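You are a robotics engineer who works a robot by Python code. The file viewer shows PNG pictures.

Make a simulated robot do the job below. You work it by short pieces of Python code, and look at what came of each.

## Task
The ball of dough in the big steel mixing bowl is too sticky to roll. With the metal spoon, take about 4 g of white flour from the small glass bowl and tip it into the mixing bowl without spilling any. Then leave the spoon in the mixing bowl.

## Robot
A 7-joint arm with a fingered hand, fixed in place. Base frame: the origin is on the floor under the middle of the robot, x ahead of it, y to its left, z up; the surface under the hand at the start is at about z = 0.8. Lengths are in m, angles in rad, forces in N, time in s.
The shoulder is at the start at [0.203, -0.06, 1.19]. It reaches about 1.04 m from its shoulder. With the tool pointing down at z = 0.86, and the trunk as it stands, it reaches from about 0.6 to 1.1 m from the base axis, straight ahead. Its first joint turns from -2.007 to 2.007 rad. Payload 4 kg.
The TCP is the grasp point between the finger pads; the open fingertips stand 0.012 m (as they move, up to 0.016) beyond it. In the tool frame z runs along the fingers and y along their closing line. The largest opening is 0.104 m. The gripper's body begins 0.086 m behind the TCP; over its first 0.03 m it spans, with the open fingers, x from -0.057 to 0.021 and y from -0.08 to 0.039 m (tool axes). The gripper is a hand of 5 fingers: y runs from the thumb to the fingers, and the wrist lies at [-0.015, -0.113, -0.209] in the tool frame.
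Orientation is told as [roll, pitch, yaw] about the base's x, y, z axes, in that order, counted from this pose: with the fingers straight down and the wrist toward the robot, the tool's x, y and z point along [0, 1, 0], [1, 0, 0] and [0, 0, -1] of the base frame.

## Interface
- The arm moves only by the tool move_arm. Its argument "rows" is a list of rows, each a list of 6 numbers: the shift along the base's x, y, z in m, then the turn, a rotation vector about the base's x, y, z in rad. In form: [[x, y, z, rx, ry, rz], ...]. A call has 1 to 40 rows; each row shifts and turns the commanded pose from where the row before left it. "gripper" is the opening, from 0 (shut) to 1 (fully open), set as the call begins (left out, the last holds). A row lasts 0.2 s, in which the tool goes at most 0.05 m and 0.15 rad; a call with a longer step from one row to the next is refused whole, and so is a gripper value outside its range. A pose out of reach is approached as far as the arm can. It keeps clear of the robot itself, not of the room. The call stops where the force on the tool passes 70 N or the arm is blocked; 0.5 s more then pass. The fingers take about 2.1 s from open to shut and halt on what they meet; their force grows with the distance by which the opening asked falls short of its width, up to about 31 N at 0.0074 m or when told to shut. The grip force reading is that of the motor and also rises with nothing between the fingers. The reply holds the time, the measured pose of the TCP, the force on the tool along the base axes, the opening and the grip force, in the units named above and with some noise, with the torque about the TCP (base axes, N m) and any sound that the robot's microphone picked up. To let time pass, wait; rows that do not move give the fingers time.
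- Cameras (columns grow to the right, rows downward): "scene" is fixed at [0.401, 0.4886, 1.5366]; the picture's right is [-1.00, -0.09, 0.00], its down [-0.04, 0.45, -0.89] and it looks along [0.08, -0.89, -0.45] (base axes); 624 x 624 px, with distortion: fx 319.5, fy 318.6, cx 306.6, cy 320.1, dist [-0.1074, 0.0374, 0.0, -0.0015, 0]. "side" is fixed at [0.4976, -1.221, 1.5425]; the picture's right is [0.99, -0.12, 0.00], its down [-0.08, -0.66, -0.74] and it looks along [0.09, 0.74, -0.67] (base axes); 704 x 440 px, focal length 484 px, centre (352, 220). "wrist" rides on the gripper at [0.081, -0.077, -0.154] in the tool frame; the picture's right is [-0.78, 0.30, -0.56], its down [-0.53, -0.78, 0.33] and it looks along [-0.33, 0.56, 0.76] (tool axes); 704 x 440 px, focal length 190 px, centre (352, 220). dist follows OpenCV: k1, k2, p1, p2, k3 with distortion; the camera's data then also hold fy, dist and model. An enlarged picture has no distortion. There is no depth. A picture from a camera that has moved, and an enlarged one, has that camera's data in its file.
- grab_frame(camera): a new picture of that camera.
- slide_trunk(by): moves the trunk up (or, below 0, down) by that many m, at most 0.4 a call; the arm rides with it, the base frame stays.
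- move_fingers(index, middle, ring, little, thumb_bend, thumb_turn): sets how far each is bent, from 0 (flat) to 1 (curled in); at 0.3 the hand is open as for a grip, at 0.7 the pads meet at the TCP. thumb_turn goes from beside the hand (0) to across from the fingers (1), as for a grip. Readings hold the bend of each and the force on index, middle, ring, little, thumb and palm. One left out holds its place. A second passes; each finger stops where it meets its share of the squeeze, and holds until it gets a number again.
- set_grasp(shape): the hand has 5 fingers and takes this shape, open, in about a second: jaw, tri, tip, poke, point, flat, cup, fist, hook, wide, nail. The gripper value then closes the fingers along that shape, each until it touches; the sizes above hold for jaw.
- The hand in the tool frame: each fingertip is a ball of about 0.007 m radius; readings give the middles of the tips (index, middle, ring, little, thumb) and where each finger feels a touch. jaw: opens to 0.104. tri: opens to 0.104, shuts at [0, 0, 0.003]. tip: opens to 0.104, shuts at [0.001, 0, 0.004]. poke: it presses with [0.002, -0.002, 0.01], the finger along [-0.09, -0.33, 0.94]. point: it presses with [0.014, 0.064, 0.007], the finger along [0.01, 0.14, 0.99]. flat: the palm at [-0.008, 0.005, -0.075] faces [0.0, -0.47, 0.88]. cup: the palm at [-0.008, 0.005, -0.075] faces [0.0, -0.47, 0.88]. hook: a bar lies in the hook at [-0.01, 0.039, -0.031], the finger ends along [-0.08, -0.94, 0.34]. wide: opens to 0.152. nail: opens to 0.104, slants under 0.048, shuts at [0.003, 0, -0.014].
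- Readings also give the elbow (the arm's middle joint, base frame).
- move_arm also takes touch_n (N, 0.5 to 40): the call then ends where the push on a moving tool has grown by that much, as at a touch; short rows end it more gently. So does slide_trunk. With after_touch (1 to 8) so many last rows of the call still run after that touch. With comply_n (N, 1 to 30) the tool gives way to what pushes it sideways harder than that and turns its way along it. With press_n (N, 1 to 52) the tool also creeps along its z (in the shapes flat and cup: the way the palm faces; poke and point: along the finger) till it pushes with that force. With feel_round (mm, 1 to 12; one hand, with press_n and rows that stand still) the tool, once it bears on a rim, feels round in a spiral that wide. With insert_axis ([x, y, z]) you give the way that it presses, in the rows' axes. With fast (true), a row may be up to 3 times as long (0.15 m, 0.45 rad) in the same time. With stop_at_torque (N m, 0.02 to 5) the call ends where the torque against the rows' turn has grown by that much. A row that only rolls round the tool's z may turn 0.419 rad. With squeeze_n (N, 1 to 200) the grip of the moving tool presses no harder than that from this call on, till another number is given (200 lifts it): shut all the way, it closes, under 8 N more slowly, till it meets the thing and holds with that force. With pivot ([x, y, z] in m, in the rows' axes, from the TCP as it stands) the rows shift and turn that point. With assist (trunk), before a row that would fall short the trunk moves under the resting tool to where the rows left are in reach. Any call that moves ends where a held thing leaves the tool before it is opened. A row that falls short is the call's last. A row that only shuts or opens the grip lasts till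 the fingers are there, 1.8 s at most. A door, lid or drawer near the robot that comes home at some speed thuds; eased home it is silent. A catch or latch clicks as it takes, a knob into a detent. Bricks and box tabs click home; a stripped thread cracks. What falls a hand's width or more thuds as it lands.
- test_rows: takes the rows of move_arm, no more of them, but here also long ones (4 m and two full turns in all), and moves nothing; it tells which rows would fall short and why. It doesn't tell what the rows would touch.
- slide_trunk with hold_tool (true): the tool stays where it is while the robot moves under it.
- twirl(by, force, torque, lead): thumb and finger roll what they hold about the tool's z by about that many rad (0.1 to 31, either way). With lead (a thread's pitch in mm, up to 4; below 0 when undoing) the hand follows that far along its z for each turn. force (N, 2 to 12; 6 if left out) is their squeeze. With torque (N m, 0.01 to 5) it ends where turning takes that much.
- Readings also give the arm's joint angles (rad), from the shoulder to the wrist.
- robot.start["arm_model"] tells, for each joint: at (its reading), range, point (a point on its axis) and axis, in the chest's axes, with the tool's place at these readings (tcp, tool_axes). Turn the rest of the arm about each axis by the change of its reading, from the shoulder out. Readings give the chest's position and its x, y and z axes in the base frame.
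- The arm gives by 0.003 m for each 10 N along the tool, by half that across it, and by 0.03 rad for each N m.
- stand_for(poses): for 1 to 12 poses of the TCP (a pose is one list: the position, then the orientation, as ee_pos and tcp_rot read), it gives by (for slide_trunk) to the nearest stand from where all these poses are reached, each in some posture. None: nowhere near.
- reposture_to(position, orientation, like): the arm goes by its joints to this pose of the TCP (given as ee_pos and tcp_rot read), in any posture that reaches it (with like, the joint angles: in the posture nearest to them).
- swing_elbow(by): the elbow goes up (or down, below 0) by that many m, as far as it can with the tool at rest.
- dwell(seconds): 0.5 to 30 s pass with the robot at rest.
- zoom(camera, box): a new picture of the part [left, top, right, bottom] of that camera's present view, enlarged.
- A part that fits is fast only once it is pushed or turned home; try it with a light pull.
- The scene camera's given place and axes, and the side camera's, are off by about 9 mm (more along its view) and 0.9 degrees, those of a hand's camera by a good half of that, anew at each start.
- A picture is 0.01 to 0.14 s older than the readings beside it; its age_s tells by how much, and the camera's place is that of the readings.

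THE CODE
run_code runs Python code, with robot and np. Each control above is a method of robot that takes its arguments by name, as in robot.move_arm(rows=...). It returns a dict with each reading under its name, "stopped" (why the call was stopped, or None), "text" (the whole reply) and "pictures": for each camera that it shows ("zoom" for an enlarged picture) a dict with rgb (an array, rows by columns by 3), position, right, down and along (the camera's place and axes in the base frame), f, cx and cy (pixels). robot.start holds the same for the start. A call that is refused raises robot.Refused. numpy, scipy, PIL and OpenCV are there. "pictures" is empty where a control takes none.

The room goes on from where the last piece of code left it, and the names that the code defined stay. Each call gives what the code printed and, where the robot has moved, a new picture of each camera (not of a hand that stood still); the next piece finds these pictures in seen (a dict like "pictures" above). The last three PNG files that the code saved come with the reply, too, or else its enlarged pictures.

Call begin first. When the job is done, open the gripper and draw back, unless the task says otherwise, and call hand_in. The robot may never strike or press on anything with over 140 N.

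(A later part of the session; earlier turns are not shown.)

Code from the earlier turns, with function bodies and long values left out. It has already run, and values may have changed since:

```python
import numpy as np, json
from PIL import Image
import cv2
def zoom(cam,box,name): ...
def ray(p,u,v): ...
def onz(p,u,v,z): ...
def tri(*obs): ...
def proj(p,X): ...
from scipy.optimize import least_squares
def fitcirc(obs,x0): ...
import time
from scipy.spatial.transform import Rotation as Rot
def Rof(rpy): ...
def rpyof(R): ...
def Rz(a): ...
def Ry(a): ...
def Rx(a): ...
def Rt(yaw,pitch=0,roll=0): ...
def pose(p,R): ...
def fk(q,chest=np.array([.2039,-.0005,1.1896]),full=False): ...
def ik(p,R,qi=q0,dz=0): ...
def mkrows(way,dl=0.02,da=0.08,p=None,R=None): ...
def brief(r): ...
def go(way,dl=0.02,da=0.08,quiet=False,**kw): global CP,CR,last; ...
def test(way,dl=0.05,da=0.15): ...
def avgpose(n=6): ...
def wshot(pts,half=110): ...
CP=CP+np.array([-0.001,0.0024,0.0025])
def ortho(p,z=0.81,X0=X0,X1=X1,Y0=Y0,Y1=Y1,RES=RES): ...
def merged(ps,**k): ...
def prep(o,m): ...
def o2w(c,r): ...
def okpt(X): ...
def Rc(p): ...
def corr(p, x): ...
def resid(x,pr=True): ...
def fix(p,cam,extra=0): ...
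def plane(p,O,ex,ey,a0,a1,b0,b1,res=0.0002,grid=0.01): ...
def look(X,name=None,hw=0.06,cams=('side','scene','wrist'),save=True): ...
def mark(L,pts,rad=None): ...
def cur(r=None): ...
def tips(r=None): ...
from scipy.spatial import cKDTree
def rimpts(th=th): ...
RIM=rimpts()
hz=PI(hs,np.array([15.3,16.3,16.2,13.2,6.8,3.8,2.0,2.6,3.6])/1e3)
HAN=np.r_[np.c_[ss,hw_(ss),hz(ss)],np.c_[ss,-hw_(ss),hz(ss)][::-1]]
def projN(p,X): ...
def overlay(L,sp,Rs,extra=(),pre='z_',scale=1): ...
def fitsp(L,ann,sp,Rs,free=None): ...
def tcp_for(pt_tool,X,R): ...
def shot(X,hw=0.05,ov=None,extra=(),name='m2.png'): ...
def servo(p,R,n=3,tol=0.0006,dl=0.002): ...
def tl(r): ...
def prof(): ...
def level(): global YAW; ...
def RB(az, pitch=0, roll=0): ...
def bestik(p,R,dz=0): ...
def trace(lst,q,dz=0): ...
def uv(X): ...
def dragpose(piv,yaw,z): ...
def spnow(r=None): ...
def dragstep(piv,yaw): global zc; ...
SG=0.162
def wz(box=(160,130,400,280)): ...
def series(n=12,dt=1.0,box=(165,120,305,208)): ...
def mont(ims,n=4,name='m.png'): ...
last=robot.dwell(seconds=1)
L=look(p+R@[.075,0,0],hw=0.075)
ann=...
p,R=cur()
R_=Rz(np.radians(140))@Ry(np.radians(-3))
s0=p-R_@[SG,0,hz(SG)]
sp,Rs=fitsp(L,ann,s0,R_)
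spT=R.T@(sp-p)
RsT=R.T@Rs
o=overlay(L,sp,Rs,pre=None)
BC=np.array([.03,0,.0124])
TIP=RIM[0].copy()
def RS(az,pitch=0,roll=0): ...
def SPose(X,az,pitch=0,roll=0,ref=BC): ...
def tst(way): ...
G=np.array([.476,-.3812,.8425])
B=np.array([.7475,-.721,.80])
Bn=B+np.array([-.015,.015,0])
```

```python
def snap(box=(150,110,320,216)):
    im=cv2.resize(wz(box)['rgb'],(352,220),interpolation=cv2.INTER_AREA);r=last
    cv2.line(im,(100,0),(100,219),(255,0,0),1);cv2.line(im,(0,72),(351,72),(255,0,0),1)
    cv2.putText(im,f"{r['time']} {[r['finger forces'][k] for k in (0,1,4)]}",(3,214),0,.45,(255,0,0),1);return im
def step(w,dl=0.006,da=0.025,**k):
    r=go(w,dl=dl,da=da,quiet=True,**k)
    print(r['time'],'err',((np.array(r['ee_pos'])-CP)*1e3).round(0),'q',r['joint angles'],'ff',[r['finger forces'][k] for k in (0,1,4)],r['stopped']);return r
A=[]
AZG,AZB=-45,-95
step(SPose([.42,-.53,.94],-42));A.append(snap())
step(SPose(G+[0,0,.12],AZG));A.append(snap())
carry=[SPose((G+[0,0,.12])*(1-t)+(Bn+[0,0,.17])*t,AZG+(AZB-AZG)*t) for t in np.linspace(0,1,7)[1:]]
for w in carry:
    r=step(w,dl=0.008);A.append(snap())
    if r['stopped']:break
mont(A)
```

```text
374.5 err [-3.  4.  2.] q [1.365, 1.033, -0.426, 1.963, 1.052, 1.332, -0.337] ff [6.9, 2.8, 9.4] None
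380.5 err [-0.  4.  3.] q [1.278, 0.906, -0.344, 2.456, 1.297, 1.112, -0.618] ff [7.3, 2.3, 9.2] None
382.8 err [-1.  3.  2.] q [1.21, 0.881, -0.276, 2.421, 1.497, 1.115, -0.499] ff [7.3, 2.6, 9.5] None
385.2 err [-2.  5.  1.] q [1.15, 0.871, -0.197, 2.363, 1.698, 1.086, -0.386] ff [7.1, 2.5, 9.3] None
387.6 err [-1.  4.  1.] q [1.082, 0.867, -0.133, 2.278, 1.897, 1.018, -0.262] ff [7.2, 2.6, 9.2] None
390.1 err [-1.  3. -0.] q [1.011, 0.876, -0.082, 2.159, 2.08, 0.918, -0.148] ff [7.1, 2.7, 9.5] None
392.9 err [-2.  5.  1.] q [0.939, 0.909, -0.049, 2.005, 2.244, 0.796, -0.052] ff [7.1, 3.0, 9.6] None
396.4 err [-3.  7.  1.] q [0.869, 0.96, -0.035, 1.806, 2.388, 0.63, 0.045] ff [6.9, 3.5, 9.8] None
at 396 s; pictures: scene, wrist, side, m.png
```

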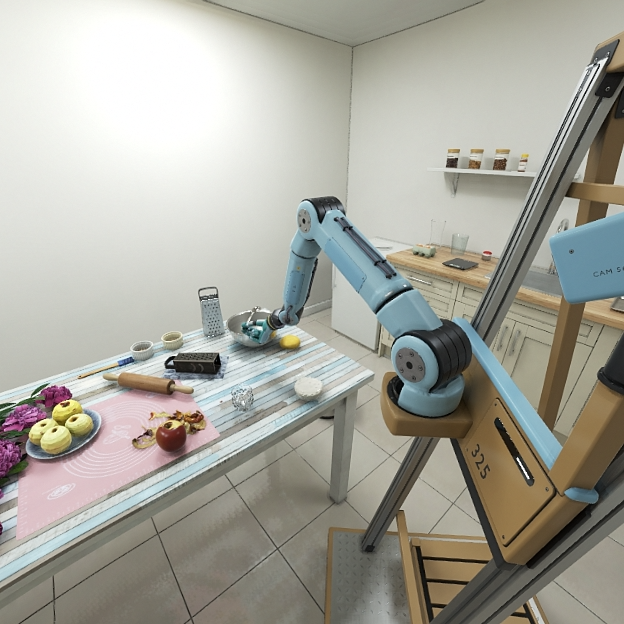

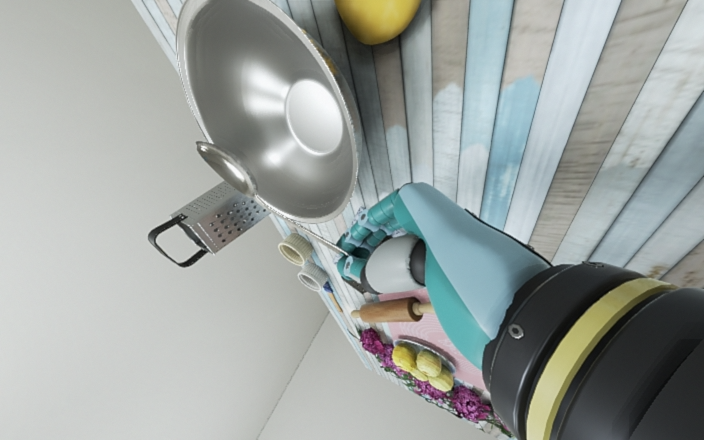

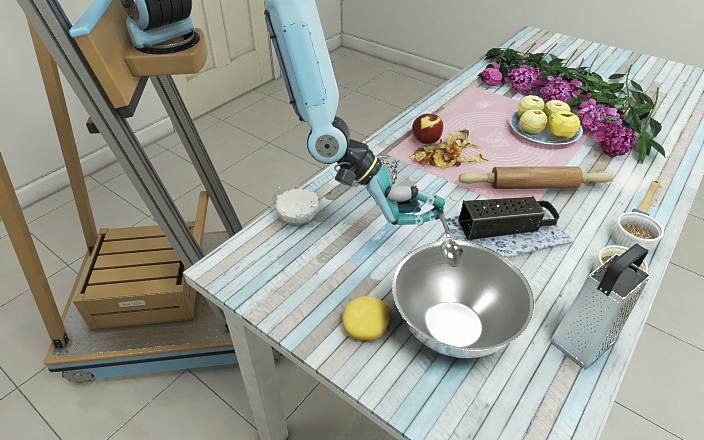

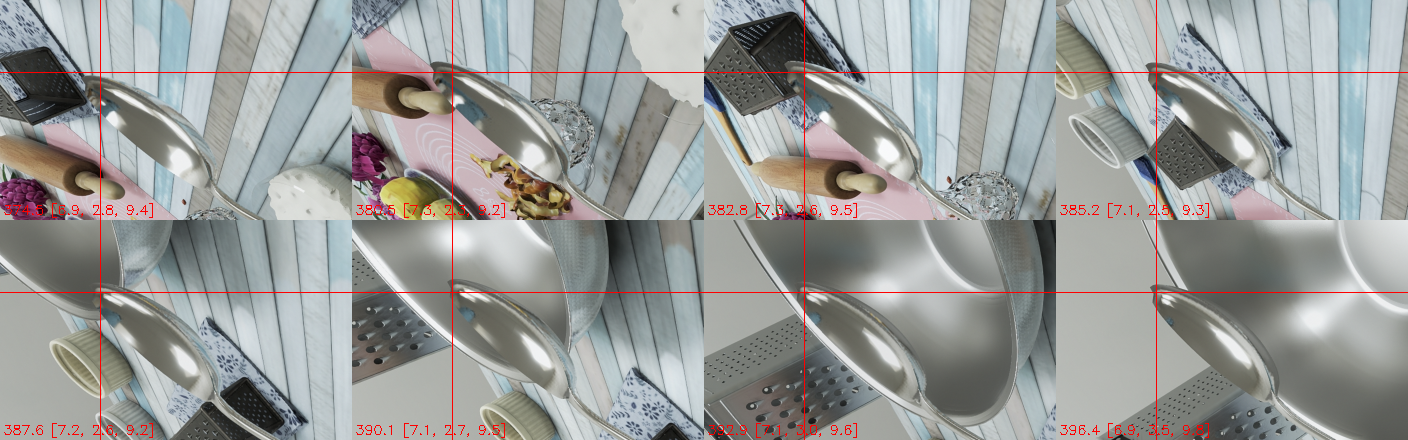

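```python
CP=CP+np.array([-0.0015,0.004,0.001])
gx,gy,gz=np.meshgrid(np.linspace(-.058,.024,7),np.linspace(-.068,.044,9),np.linspace(-.129,-.03,9));HB=np.c_[gx.ravel(),gy.ravel(),gz.ravel()]
gx,gy,gz=np.meshgrid(np.linspace(-.02,.02,5),np.linspace(-.03,.03,5),np.linspace(-.03,.013,5));HB=np.r_[HB,np.c_[gx.ravel(),gy.ravel(),gz.ravel()]]
rs=np.random.RandomState(0).randn(150,3);rs/=np.linalg.norm(rs,axis=1)[:,None]
HB=np.r_[HB,rs*.028+[.081,-.077,-.154],rs*.065+[-.015,-.113,-.209],rs*.05+[-.015,-.07,-.14]]
ang=np.linspace(0,2*np.pi,120)
def ring(c,r,z): return np.c_[c[0]+r*np.cos(ang),c[1]+r*np.sin(ang),np.full_like(ang,z)]
STEEL=np.vstack([ring(B,r,z) for r,z in ((.12,.901),(.11,.895),(.105,.875),(.095,.855),(.082,.835),(.065,.817),(.045,.805),(.02,.804))])
GLASS=np.vstack([ring(G,r,z) for r,z in ((.053,.8562),(.051,.845),(.048,.83),(.043,.815),(.035,.803))])
OTH=np.vstack([ring([.684,-.295],.04,.875),ring([.585,-.70],.035,.845),ring([.585,-.70],.01,.855)])
KS,KG,KO=cKDTree(STEEL),cKDTree(GLASS),cKDTree(OTH)
BOWL=np.vstack([np.c_[.0305+(RIM[::6,0]-.0305)*k,RIM[::6,1]*k,.0124*k**2.3+(RIM[::6,2]-.0124)*k] for k in (1,.85,.65,.35)])
def clear(w):
    p,R=w;Hh=p+HB@R.T;S_=p+(spT+HAN@RsT.T)@R.T;Bw=p+(spT+BOWL@RsT.T)@R.T
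    f=lambda K,P:int(K.query(P)[0].min()*1e3)
    return dict(hs=f(KS,Hh),hg=f(KG,Hh),ho=f(KO,Hh),hz=round(Hh[:,2].min(),3),han_s=f(KS,S_),bowl_s=f(KS,Bw),han_g=f(KG,S_),bowl_g=f(KG,Bw))
tipway=[SPose(Bn+[0,0,z],AZB,pt) for z,pt in ((.155,8),(.125,20),(.10,32),(.08,45),(.066,58),(.058,70),(.056,78))]
for w in tipway: print(w[0],clear(w))
print(tst(tipway))
```

```text
[ 0.7407 -0.5728  0.9577] {'hs': 21, 'hg': 144, 'ho': 118, 'hz': np.float64(0.909), 'han_s': 57, 'bowl_s': 89, 'han_g': 282, 'bowl_g': 350}
[ 0.7404 -0.5763  0.9554] {'hs': 21, 'hg': 147, 'ho': 119, 'hz': np.float64(0.911), 'han_s': 49, 'bowl_s': 75, 'han_g': 285, 'bowl_g': 345}
[ 0.7396 -0.5854  0.9567] {'hs': 20, 'hg': 158, 'ho': 119, 'hz': np.float64(0.91), 'han_s': 46, 'bowl_s': 68, 'han_g': 292, 'bowl_g': 342}
[ 0.7382 -0.6012  0.9624] {'hs': 20, 'hg': 179, 'ho': 118, 'hz': np.float64(0.915), 'han_s': 50, 'bowl_s': 55, 'han_g': 304, 'bowl_g': 342}
[ 0.7363 -0.6223  0.9699] {'hs': 24, 'hg': 204, 'ho': 104, 'hz': np.float64(0.925), 'han_s': 58, 'bowl_s': 37, 'han_g': 320, 'bowl_g': 344}
[ 0.7343 -0.6457  0.9771] {'hs': 36, 'hg': 226, 'ho': 92, 'hz': np.float64(0.936), 'han_s': 70, 'bowl_s': 26, 'han_g': 337, 'bowl_g': 345}
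[ 0.7328 -0.6628  0.9823] {'hs': 46, 'hg': 240, 'ho': 88, 'hz': np.float64(0.933), 'han_s': 75, 'bowl_s': 23, 'han_g': 348, 'bowl_g': 346}
every row is in reach
at 396 s; pictures: scene, wrist, side
```

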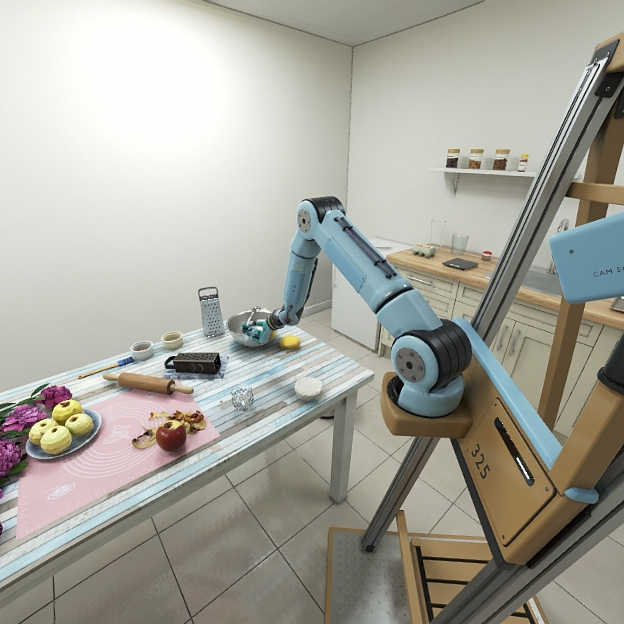

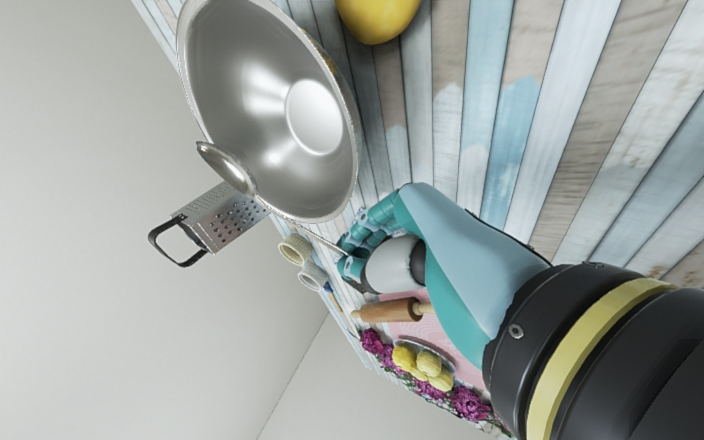

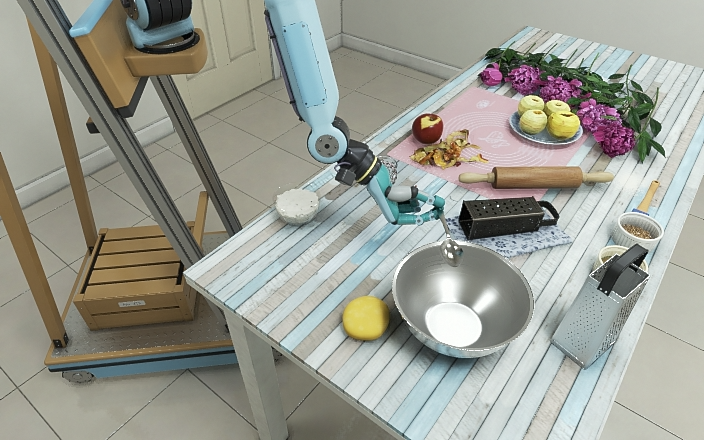

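```python
A=[]
for w in tipway:
    r=step(w,dl=0.005,da=0.03);A.append(snap())
    if r['stopped']:break
L=shot(Bn+[0,0,.1],hw=0.13,ov=spnow())
for w in tipway[::-1][1:]+[carry[-1]]:
    r=step(w,dl=0.006,da=0.04)
    if r['stopped']:break
A.append(snap());mont(A)
```

```text
398.0 err [-2.  1. -0.] q [0.967, 0.956, 0.068, 1.765, 2.168, 0.553, 0.272] ff [7.0, 3.4, 9.9] None
400.0 err [-1.  1. -1.] q [1.079, 0.981, 0.18, 1.689, 1.778, 0.517, 0.707] ff [7.1, 3.3, 10.2] None
402.0 err [-0.  1.  2.] q [1.1, 1.012, 0.162, 1.588, 1.463, 0.637, 1.157] ff [7.1, 3.3, 9.8] None
404.0 err [0. 1. 1.] q [1.094, 1.058, 0.101, 1.449, 1.286, 0.845, 1.52] ff [6.8, 2.8, 9.3] None
406.2 err [ 0.  2. -1.] q [1.114, 1.136, 0.075, 1.265, 1.197, 1.066, 1.805] ff [6.8, 2.5, 9.1] None
408.1 err [-1.  1. -1.] q [1.141, 1.237, 0.07, 1.051, 1.157, 1.265, 2.059] ff [6.6, 2.8, 9.0] None
409.5 err [-1.  3. -2.] q [1.161, 1.325, 0.082, 0.878, 1.154, 1.395, 2.231] ff [6.1, 3.6, 9.3] None
410.8 err [-1.  1. -1.] q [1.143, 1.237, 0.073, 1.052, 1.154, 1.265, 2.061] ff [6.3, 3.4, 9.4] None
412.5 err [-0.  3. -0.] q [1.119, 1.134, 0.082, 1.267, 1.189, 1.061, 1.805] ff [7.0, 3.3, 10.0] None
414.1 err [-0.  1. -1.] q [1.103, 1.061, 0.113, 1.445, 1.274, 0.84, 1.524] ff [6.7, 3.0, 9.4] None
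415.9 err [-1.  2. -1.] q [1.114, 1.014, 0.183, 1.59, 1.443, 0.621, 1.161] ff [6.7, 3.0, 9.4] None
417.7 err [-1.  3. -0.] q [1.126, 0.991, 0.241, 1.689, 1.752, 0.48, 0.7] ff [6.9, 3.0, 9.4] None
420.4 err [ 0.  3. -0.] q [1.009, 0.962, 0.127, 1.763, 2.176, 0.524, 0.23] ff [6.9, 3.0, 9.4] None
422.5 err [-0.  2.  1.] q [0.902, 0.967, 0.009, 1.796, 2.398, 0.611, 0.007] ff [7.1, 3.1, 9.6] None
at 422 s; pictures: scene, wrist, side, m2.png, m.png
```

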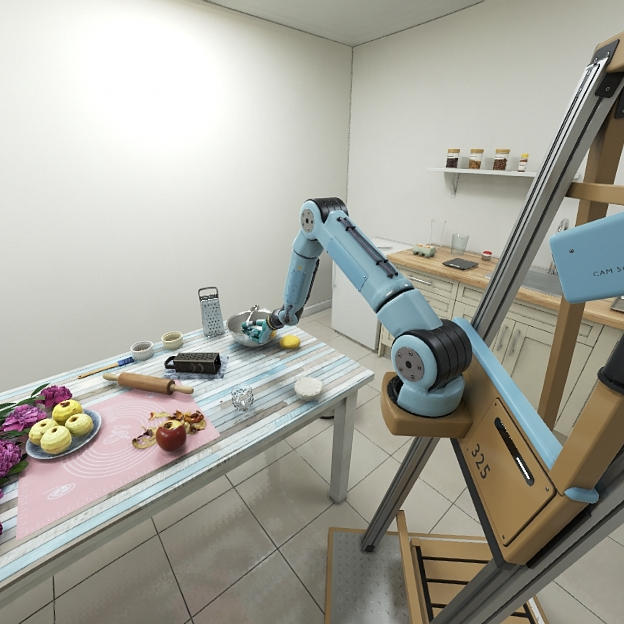

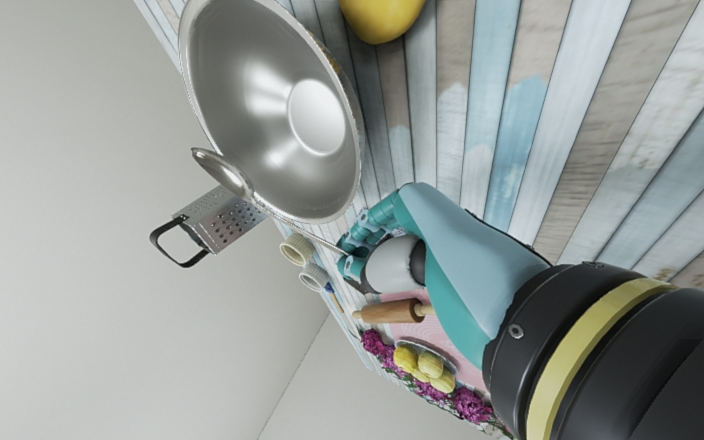

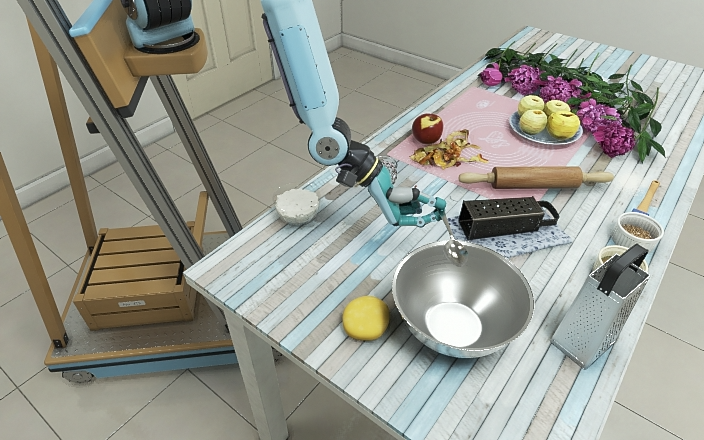

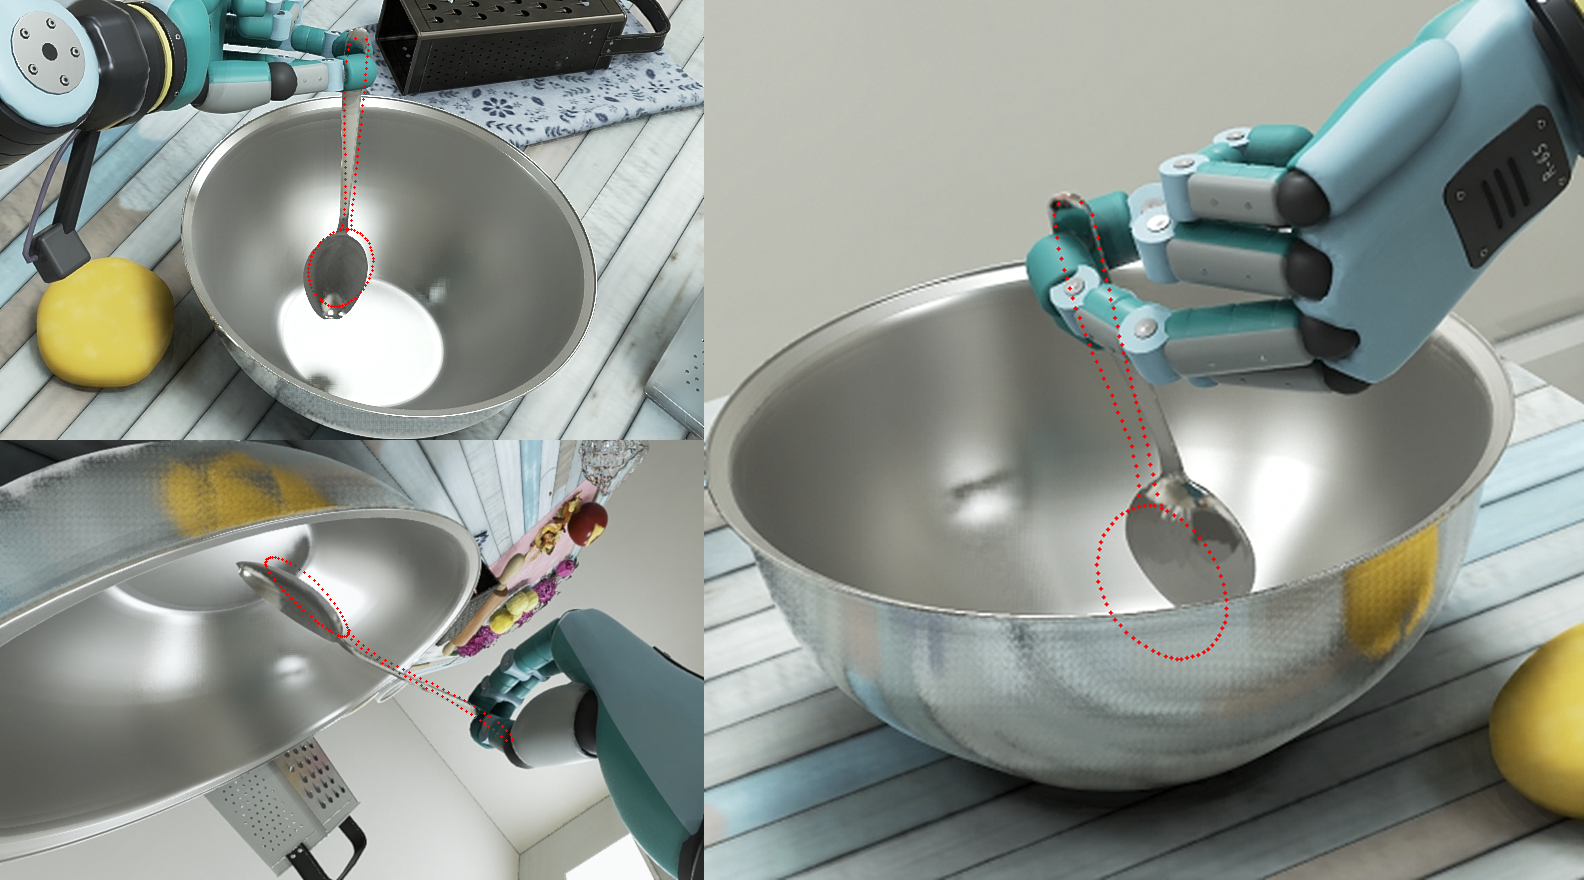

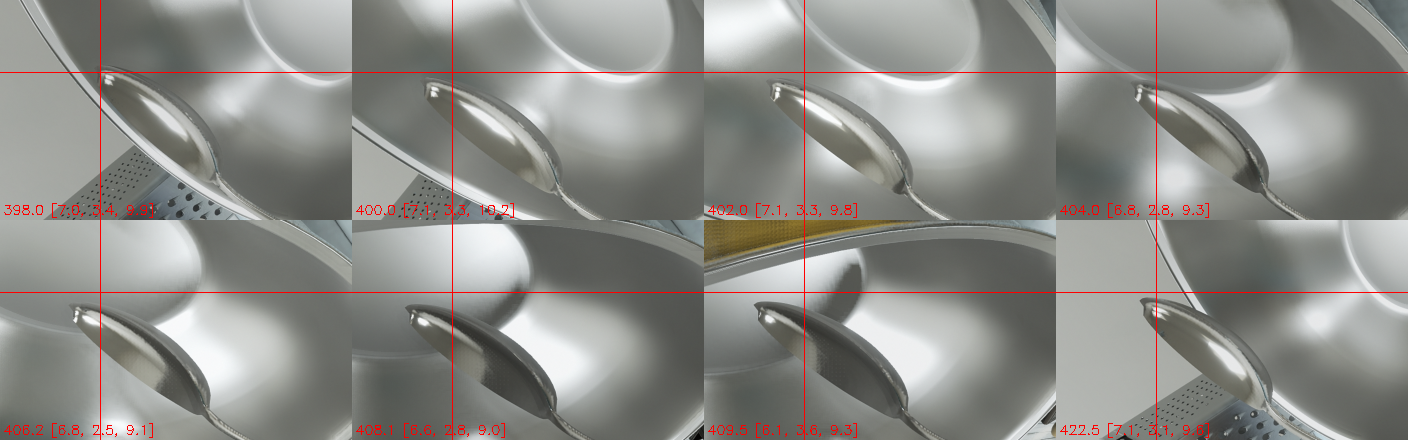

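```python
for w in carry[::-1][1:]+[SPose(G+[0,0,.12],AZG)]:
    r=step(w,dl=0.01,da=0.035)
    if r['stopped']:break
WP=SPose(G+[0,0,.05],AZG,0);print(clear(WP))
step(WP,dl=0.004)
last=robot.dwell(seconds=2);tl(last)
L=look(G+[-.02,.02,.035],hw=0.075)
```

```text
424.7 err [0. 2. 0.] q [0.976, 0.911, -0.009, 1.993, 2.236, 0.766, -0.063] ff [7.4, 2.8, 9.6] None
426.9 err [-0.  2. -2.] q [1.044, 0.88, -0.047, 2.154, 2.072, 0.897, -0.159] ff [7.3, 2.9, 9.6] None
429.0 err [-0.  2. -1.] q [1.114, 0.866, -0.098, 2.267, 1.88, 0.991, -0.26] ff [7.0, 2.6, 9.0] None
431.1 err [-0.  2.  1.] q [1.182, 0.869, -0.162, 2.356, 1.693, 1.054, -0.38] ff [6.9, 2.4, 8.8] None
433.4 err [-1.  1.  1.] q [1.248, 0.883, -0.237, 2.409, 1.484, 1.087, -0.49] ff [6.9, 2.3, 8.6] None
435.5 err [-0.  1.  0.] q [1.309, 0.909, -0.309, 2.443, 1.29, 1.091, -0.614] ff [6.7, 2.2, 8.5] None
{'hs': 393, 'hg': 51, 'ho': 238, 'hz': np.float64(0.82), 'han_s': 345, 'bowl_s': 285, 'han_g': 37, 'bowl_g': 43}
439.5 err [-0.  0. -1.] q [1.346, 1.107, -0.251, 2.351, 1.388, 1.059, -0.726] ff [6.5, 2.5, 8.5] None
441.5 z 0.8754 F [-0.2, 0.09, -0.51] ff [6.8, 2.5, 8.8] ['touch: [[0.0082, 0.0003, 0.0033], [-0.0076, -0.0009, 0.0027], -, -, [-0.001, -0.0024, 0.0019]]'] [ 0.005   0.0032  0.0039  0.003  -0.0055  0.0022] None
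at 442 s; pictures: scene, wrist, side, z_side.png, z_scene.png, z_wrist.png
```

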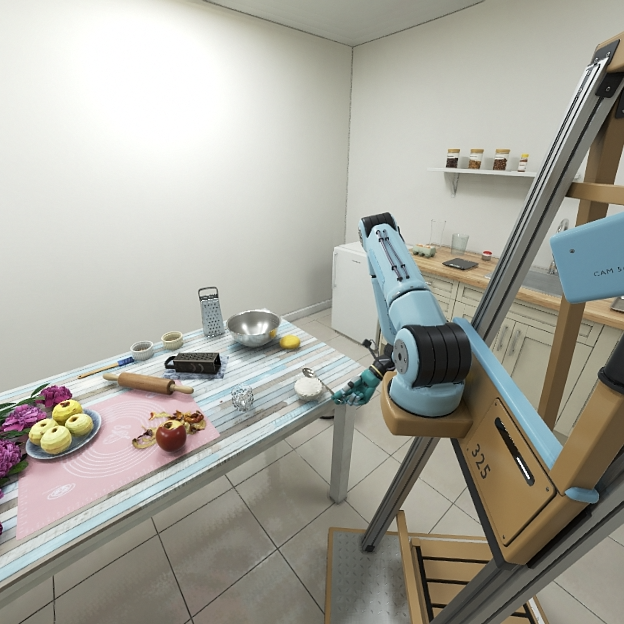

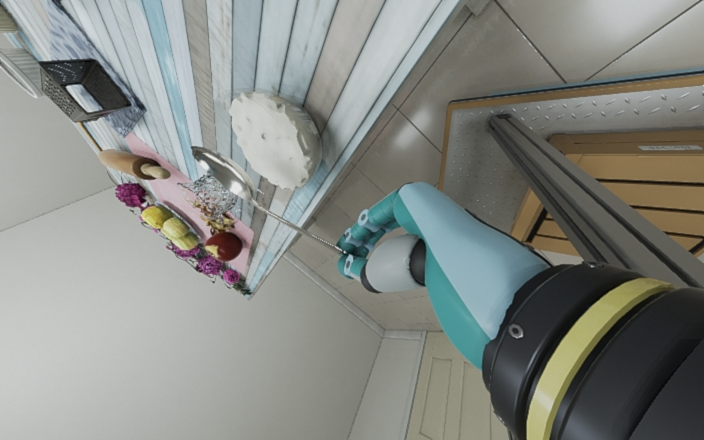

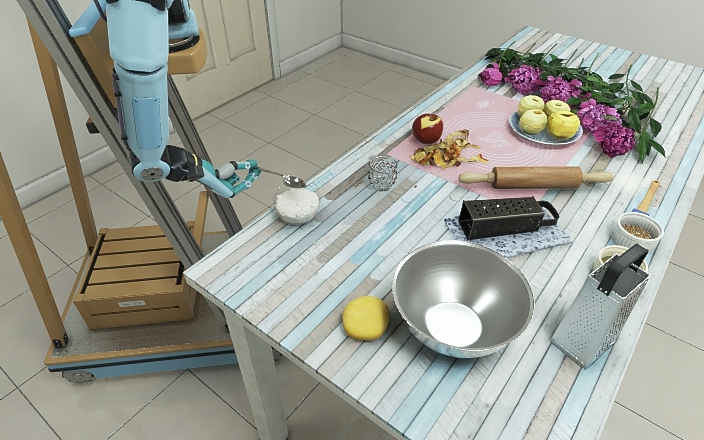

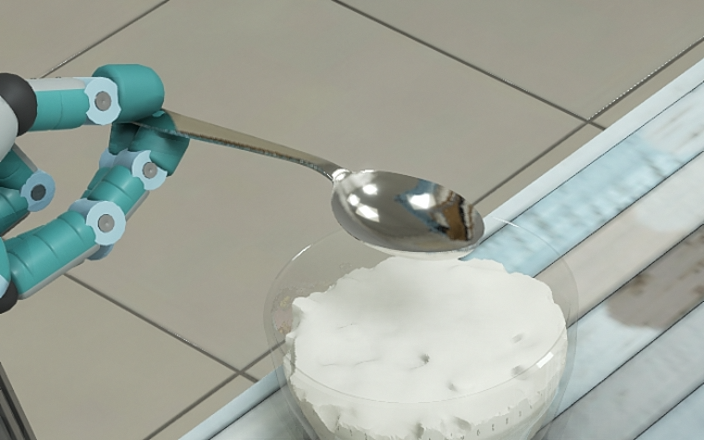

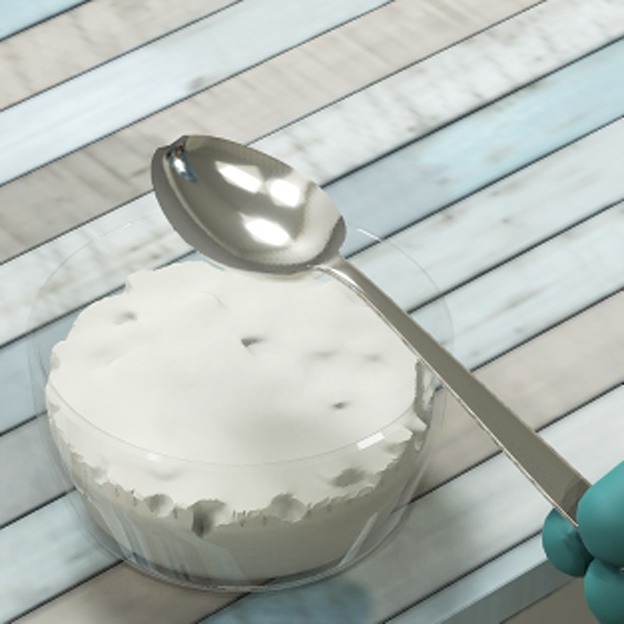

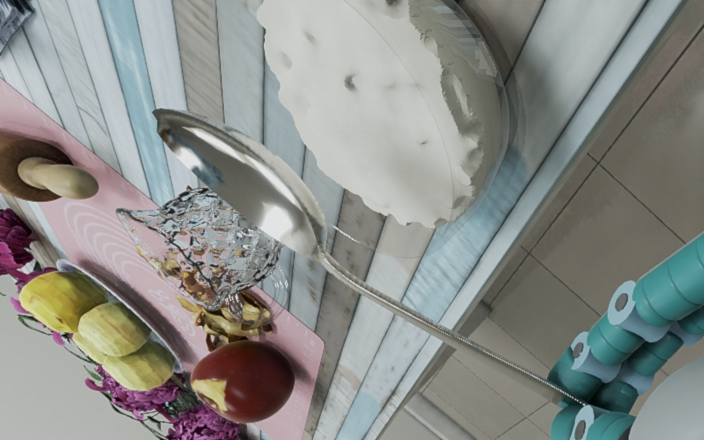

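```python
W={}
def weigh(name,n,tmax=280):
    global last
    t0=time.time();D=W.setdefault(name,[])
    for i in range(n):
        r=robot.dwell(seconds=0.5);last=r
        D.append([r['time']]+r['mean force']+r['contact_force']+r['wrist_torque']+[r['finger forces'][k] for k in (0,1,4)])
        if r['stopped'] or r['finger forces'][4]<6 or time.time()-t0>tmax: break
    return stats(name)
ax=np.array([1,1,0])/2**.5
def stats(name):
    D=np.array(W[name]);n=len(D);tq=D[:,7:10]@ax
    k=max(n//6,1)
    print(name,n,'Fz',D[:,3].mean().round(4),'+-',(D[:,3].std()/n**.5).round(4),'T',tq.mean().round(5),'+-',(tq.std()/n**.5).round(5),'Fxy',D[:,1:3].mean(0),'Txyz',D[:,7:10].mean(0),'ff',D[-1,10:])
    print('  blocks F',np.array([D[i:i+k,3].mean() for i in range(0,n-k+1,k)]),'T',np.array([tq[i:i+k].mean() for i in range(0,n-k+1,k)]),'thumb',np.array([D[i:i+k,12].mean() for i in range(0,n-k+1,k)]).round(1))
A=[snap()];t=time.time()
weigh('tare',300);A.append(snap());print(time.time()-t);mont(A)
```

```text
tare 300 Fz -0.4588 +- 0.0136 T 0.04269 +- 0.00114 Fxy [ 0.0184 -0.0031] Txyz [0.0309 0.0295 0.0002] ff [6.5 2.3 8.6]
  blocks F [-0.4042 -0.4716 -0.464  -0.4546 -0.459  -0.4996] T [0.0484 0.0414 0.0406 0.047  0.0392 0.0396] thumb [8.4 8.6 9.3 9.  9.  8.8]
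190.75470232963562
at 595 s; pictures: scene, wrist, side, m.png
```

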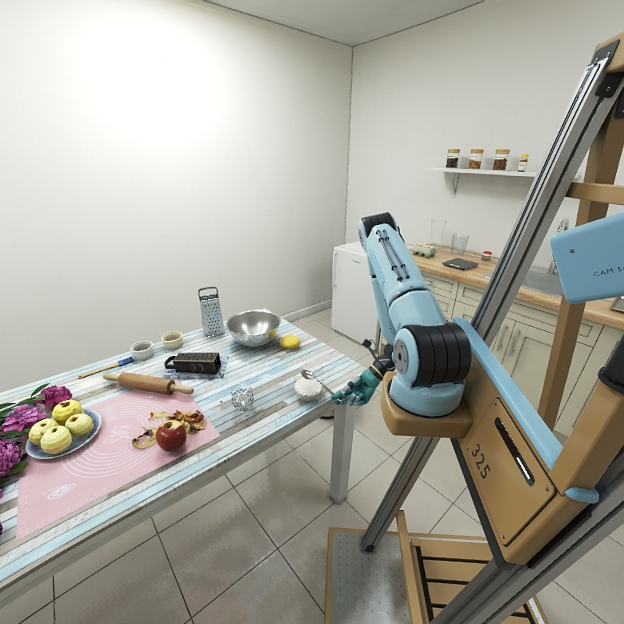

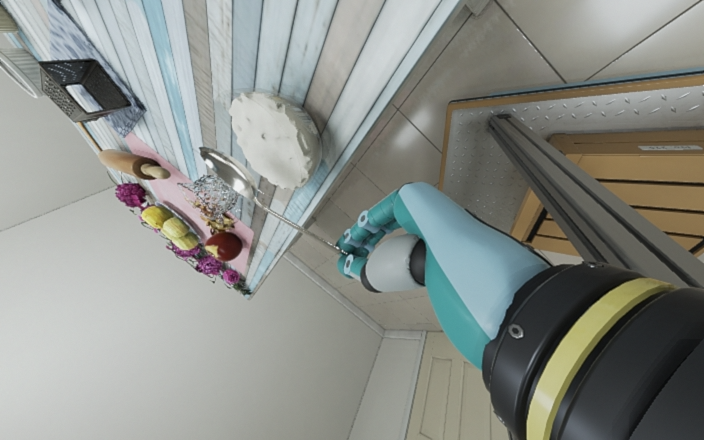

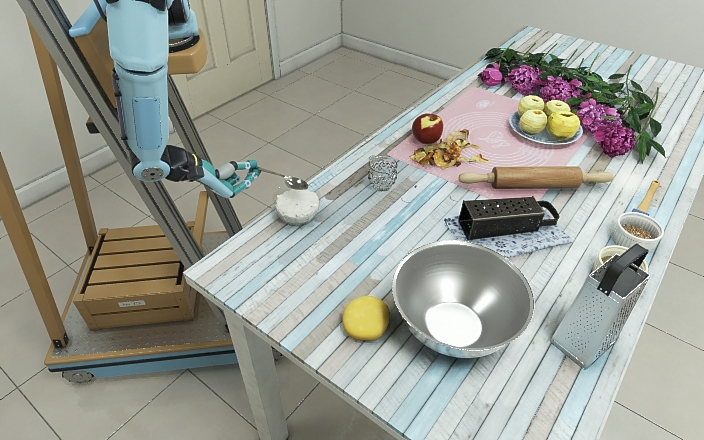

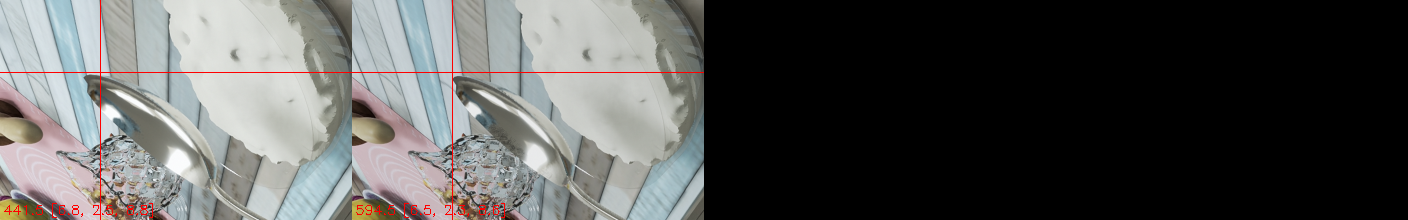

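```python
tl(last)
dG=np.array([np.cos(np.radians(AZG)),np.sin(np.radians(AZG)),0])
def SC(r,z,pitch,lat=0,roll=0): return SPose(np.array([G[0],G[1],z])+dG*r+np.cross([0,0,1],dG)*lat,AZG,pitch,roll,ref=TIP)
step([SC(.01,.88,25),SC(-.015,.866,50)],dl=0.004,da=0.03)
last=robot.dwell(seconds=2);tl(last)
L=look(G+[-.025,.025,.04],hw=0.075,save=False)
o=overlay(L,*spnow(),extra=(np.repeat(ring(G,.0531,.8562),2,0),))
```

```text
594.5 z 0.8754 F [0.34, 0.04, -0.89] ff [6.5, 2.3, 8.6] ['touch: [[0.0081, -0.0006, 0.0045], [-0.0081, -0.002, 0.0015], -, -, [-0.0001, -0.0025, 0.0021]]'] [ 0.0054  0.0043  0.0028  0.004  -0.0055  0.0021] None
601.1 err [ 1.  1. -2.] q [0.932, 0.876, -0.552, 2.257, 0.794, 1.316, 0.517] ff [6.7, 2.0, 8.5] None
603.1 z 0.977 F [-0.02, 0.02, -0.59] ff [6.6, 2.2, 8.3] ['touch: [[0.0075, -0.0017, 0.0018], [-0.0077, -0.0012, 0.0038], -, -, [-0.0005, -0.0035, 0.003]]'] [ 0.0036  0.0033  0.0028  0.004  -0.0061  0.0031] None
at 603 s; pictures: scene, wrist, side, z_side.png, z_scene.png, z_wrist.png
```

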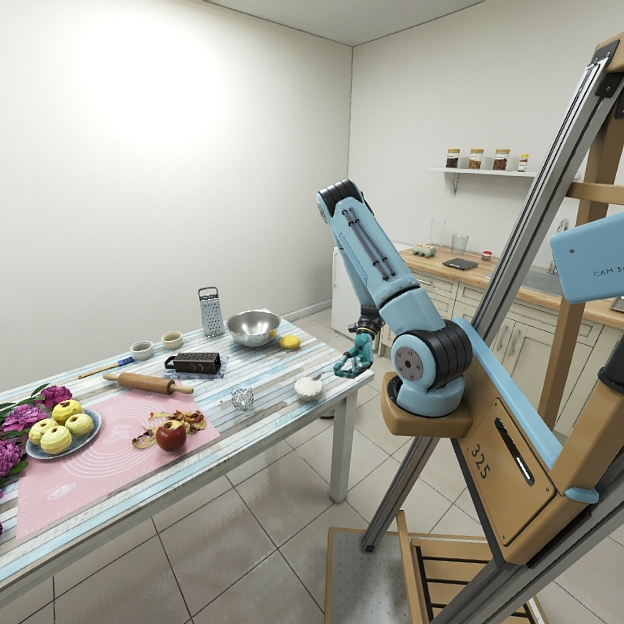

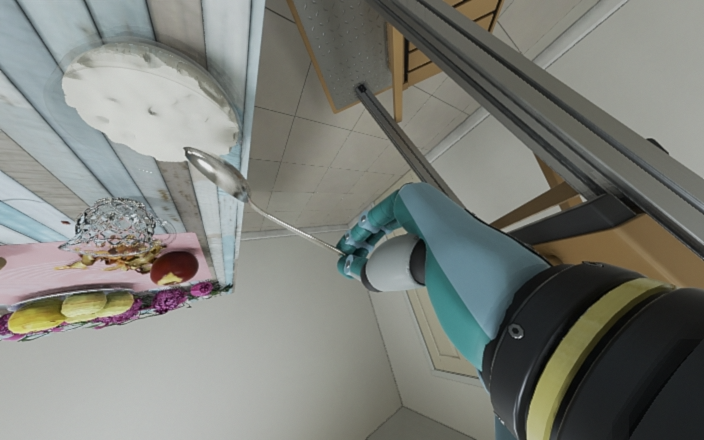

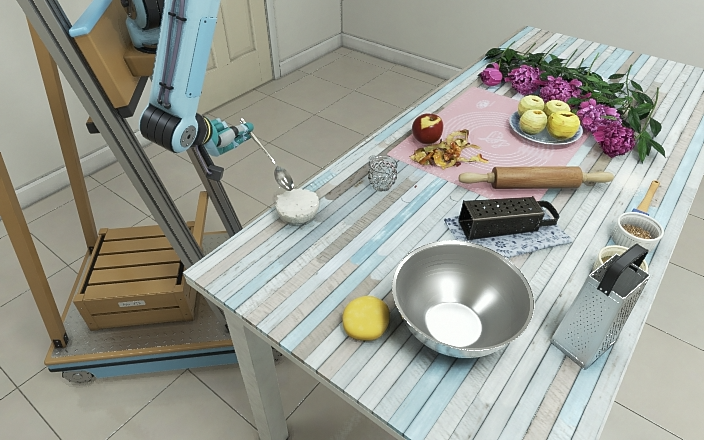

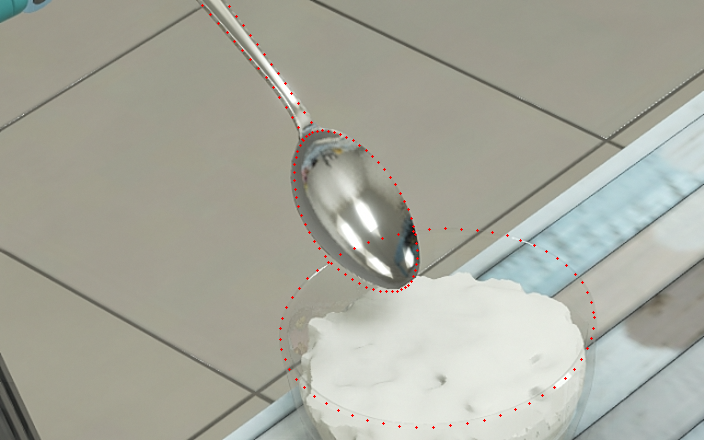

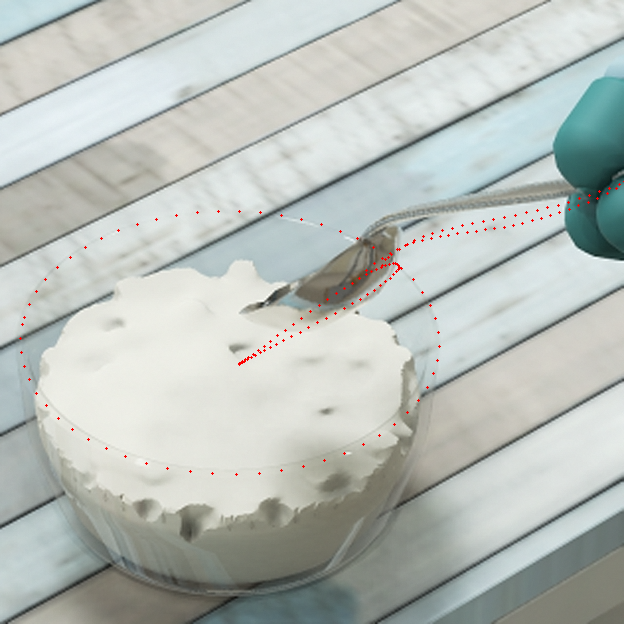

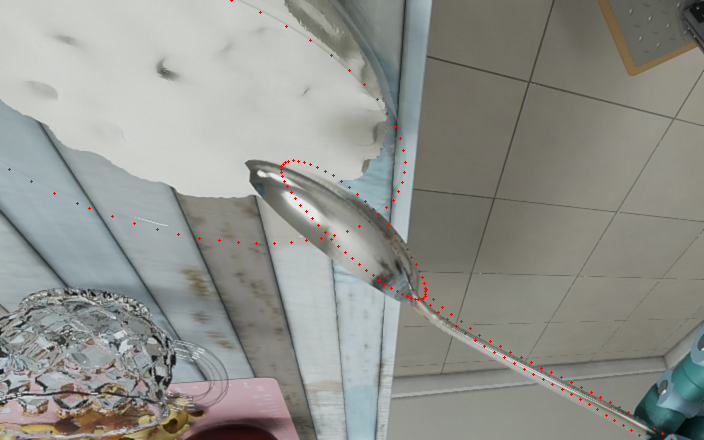

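```python
ann={'side':dict(tip=(405,288),neck=(303,130),rim=[(335,132),(365,153),(395,195),(415,240),(418,268),(375,283),(335,255),(303,210),(291,170)],han=[(255,52),(245,62)]),
'scene':dict(tip=(241,311),neck=(372,228),han=[(470,199),(540,184),(470,210),(540,198)])}
s0,R_=spnow()
def fit3(L,ann,s0,R_):
    # rotation about the pinch, with a soft prior on the pinch point
    global spT,RsT
    p,R=cur();pin=np.array([.1627,.0005,.0018]);P=p+R@[0,0,.003]
    def f(x):
        Rr=R_@Rot.from_rotvec(x[3:]).as_matrix();t=P+x[:3]-Rr@pin;r=[]
        for cam,a in ann.items():
            q_=L[cam];sc_=((t-q_['position'])@q_['along'])/q_['f']*1e3
            for key,PP in (('rim',RIM),('han',HAN)):
                if key not in a: continue
                U=projN(q_,t+PP@Rr.T)
                for q in a[key]:
                    A_=U[:-1];Bv=U[1:]-A_;tt=np.clip(((q-A_)*Bv).sum(1)/np.maximum((Bv*Bv).sum(1),1e-9),0,1);D=q-A_-tt[:,None]*Bv;k=np.argmin((D*D).sum(1))
                    r.append(np.linalg.norm(D[k])*sc_)
            for key,PP in (('tip',RIM[0]),('neck',[.061,0,.0153]),('end',[.1865,0,.0036])):
                if key in a: r+=list((projN(q_,t+Rr@np.array(PP))[0]-a[key])*sc_*0.8)
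        return np.r_[r,x[:3]/.002,x[3:]/.15],t,Rr
    s=least_squares(lambda x:f(x)[0],np.zeros(6),x_scale=[1e-3]*3+[1e-2]*3);r,t,Rr=f(s.x)
    spT=R.T@(t-p);RsT=R.T@Rr;e=Rot.from_matrix(Rr).as_euler('ZYX',degrees=True)
    tp=t+Rr@TIP
    print('rms',np.sqrt(np.mean(r**2)).round(2),'dx',s.x[:3],'az,pitch,roll',np.array([e[0]-180,-e[1]+2.3,e[2]]).round(1),'tip tool',spT+RsT@TIP,'tip r,lat,z',np.array([(tp-G)@dG,(tp-G)@np.cross([0,0,1],dG),tp[2]]))
    return t,Rr
t_,R_=fit3(L,ann,s0,R_)
o=overlay(L,t_,R_,pre=None)
Image.fromarray(np.hstack([np.vstack([o['side'],o['wrist']]),cv2.resize(o['scene'],(880,880))])).save('m2.png')
```

```text
rms 1.3 dx [-0.0042 -0.0041  0.0004] az,pitch,roll [-44.9  46.8   6.1] tip tool [0.1618 0.0117 0.0164] tip r,lat,z [-0.0093 -0.0027  0.8708]
at 603 s; pictures: m2.png
```

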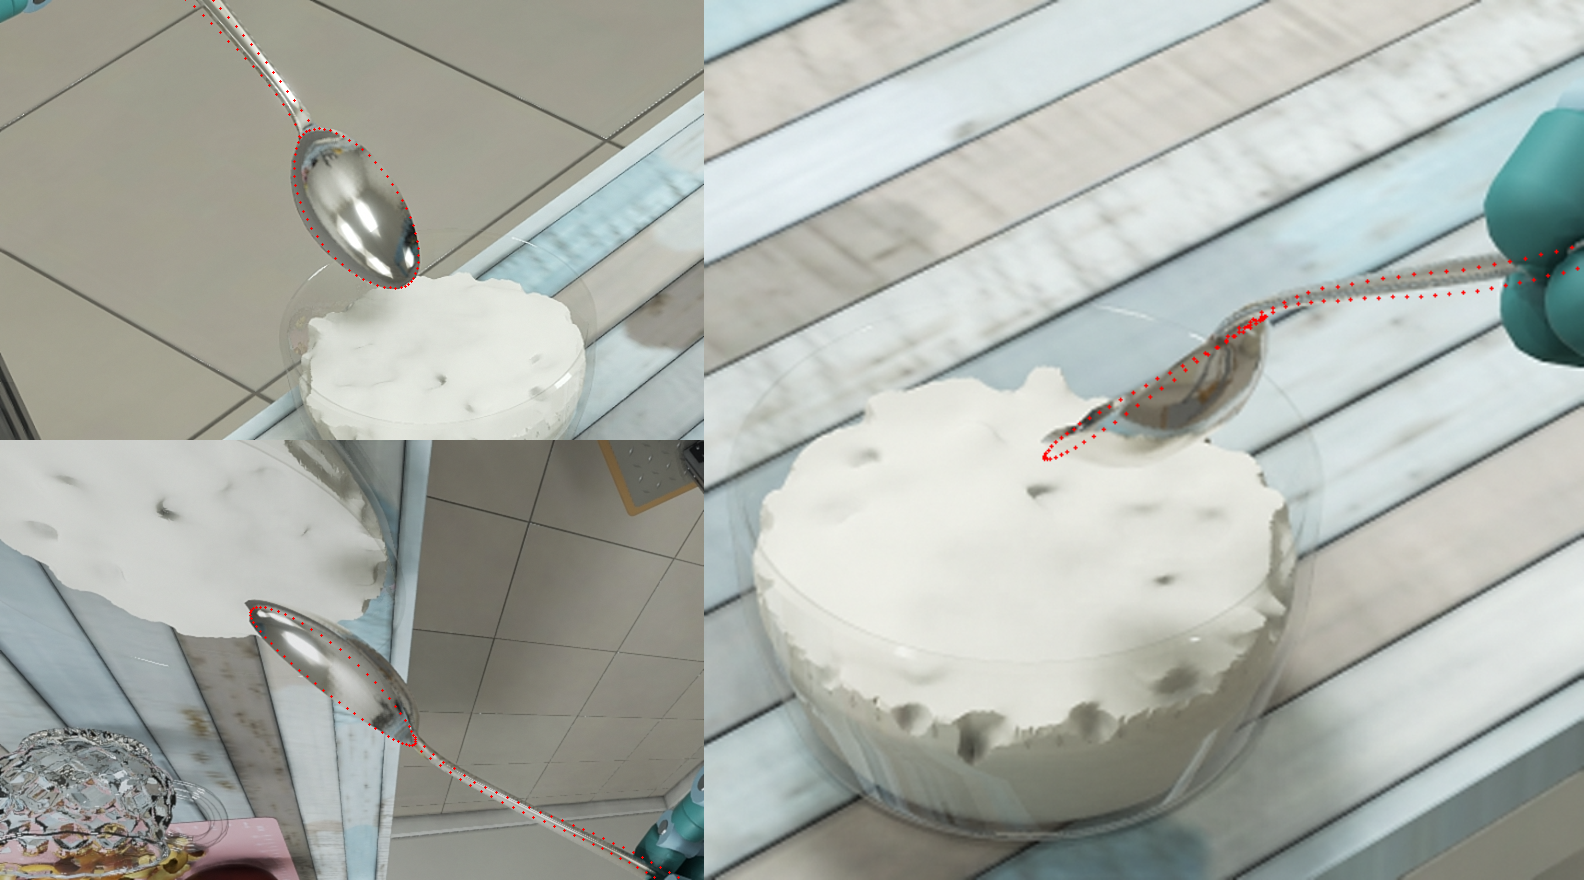

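```python
RsT=RsT@Rx(np.radians(-3)); 
wp=[(-.016,.850,50),(-.009,.838,50),(-.001,.829,46),(.009,.826,39),(.018,.827,32),(.025,.832,25),(.028,.842,17),(.028,.856,9),(.028,.872,2),(.028,.888,0)]
for w in wp: print(w,{k:v for k,v in clear(SC(*w)).items() if k in('hg','han_g','bowl_g','hz')})
print(tst([SC(*w) for w in wp]))
def gl(name='m2.png',ov=True,hw=0.06):
    L=look(G+[-.005,.005,.012],hw=hw,save=False)
    o=overlay(L,*spnow(),pre=None) if ov else {k:v['rgb'] for k,v in L.items()}
    Image.fromarray(np.hstack([np.vstack([o['side'],o['wrist']]),cv2.resize(o['scene'],(880,880),interpolation=cv2.INTER_CUBIC)])).save(name); return L
step(SC(*wp[0]),dl=0.003,da=0.02)
step(SC(*wp[1]),dl=0.0015,da=0.02)
step(SC(-.005,.833,48),dl=0.0015,da=0.02)
last=robot.dwell(seconds=1);tl(last)
L=gl()
```

```text
(-0.016, 0.85, 50) {'hg': 109, 'hz': np.float64(0.916), 'han_g': 40, 'bowl_g': 11}
(-0.009, 0.838, 50) {'hg': 96, 'hz': np.float64(0.904), 'han_g': 28, 'bowl_g': 9}
(-0.001, 0.829, 46) {'hg': 83, 'hz': np.float64(0.886), 'han_g': 19, 'bowl_g': 11}
(0.009, 0.826, 39) {'hg': 73, 'hz': np.float64(0.866), 'han_g': 16, 'bowl_g': 15}
(0.018, 0.827, 32) {'hg': 65, 'hz': np.float64(0.849), 'han_g': 13, 'bowl_g': 19}
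(0.025, 0.832, 25) {'hg': 60, 'hz': np.float64(0.837), 'han_g': 11, 'bowl_g': 22}
(0.028, 0.842, 17) {'hg': 60, 'hz': np.float64(0.826), 'han_g': 10, 'bowl_g': 22}
(0.028, 0.856, 9) {'hg': 61, 'hz': np.float64(0.817), 'han_g': 12, 'bowl_g': 22}
(0.028, 0.872, 2) {'hg': 59, 'hz': np.float64(0.805), 'han_g': 18, 'bowl_g': 26}
(0.028, 0.888, 0) {'hg': 56, 'hz': np.float64(0.813), 'han_g': 31, 'bowl_g': 37}
every row is in reach

604.7 err [ 1.  1. -2.] q [0.948, 0.941, -0.525, 2.239, 0.819, 1.342, 0.541] ff [6.5, 3.0, 9.2] None
607.2 err [-0.  2. -2.] q [0.951, 0.97, -0.508, 2.213, 0.836, 1.339, 0.543] ff [6.4, 3.0, 9.2] None
608.9 err [-1.  1. -1.] q [0.97, 0.984, -0.494, 2.217, 0.862, 1.314, 0.499] ff [5.8, 3.6, 9.3] None
609.9 z 0.9409 F [0.06, 0.0, -0.28] ff [5.8, 3.7, 9.4] ['touch: [[0.008, -0.0023, 0.0024], [-0.0091, -0.0014, 0.0033], -, -, [-0.0003, -0.0037, 0.0035]]'] [ 0.0033  0.0031  0.0027  0.0027 -0.0057  0.0031] None
at 610 s; pictures: scene, wrist, side, m2.png
```

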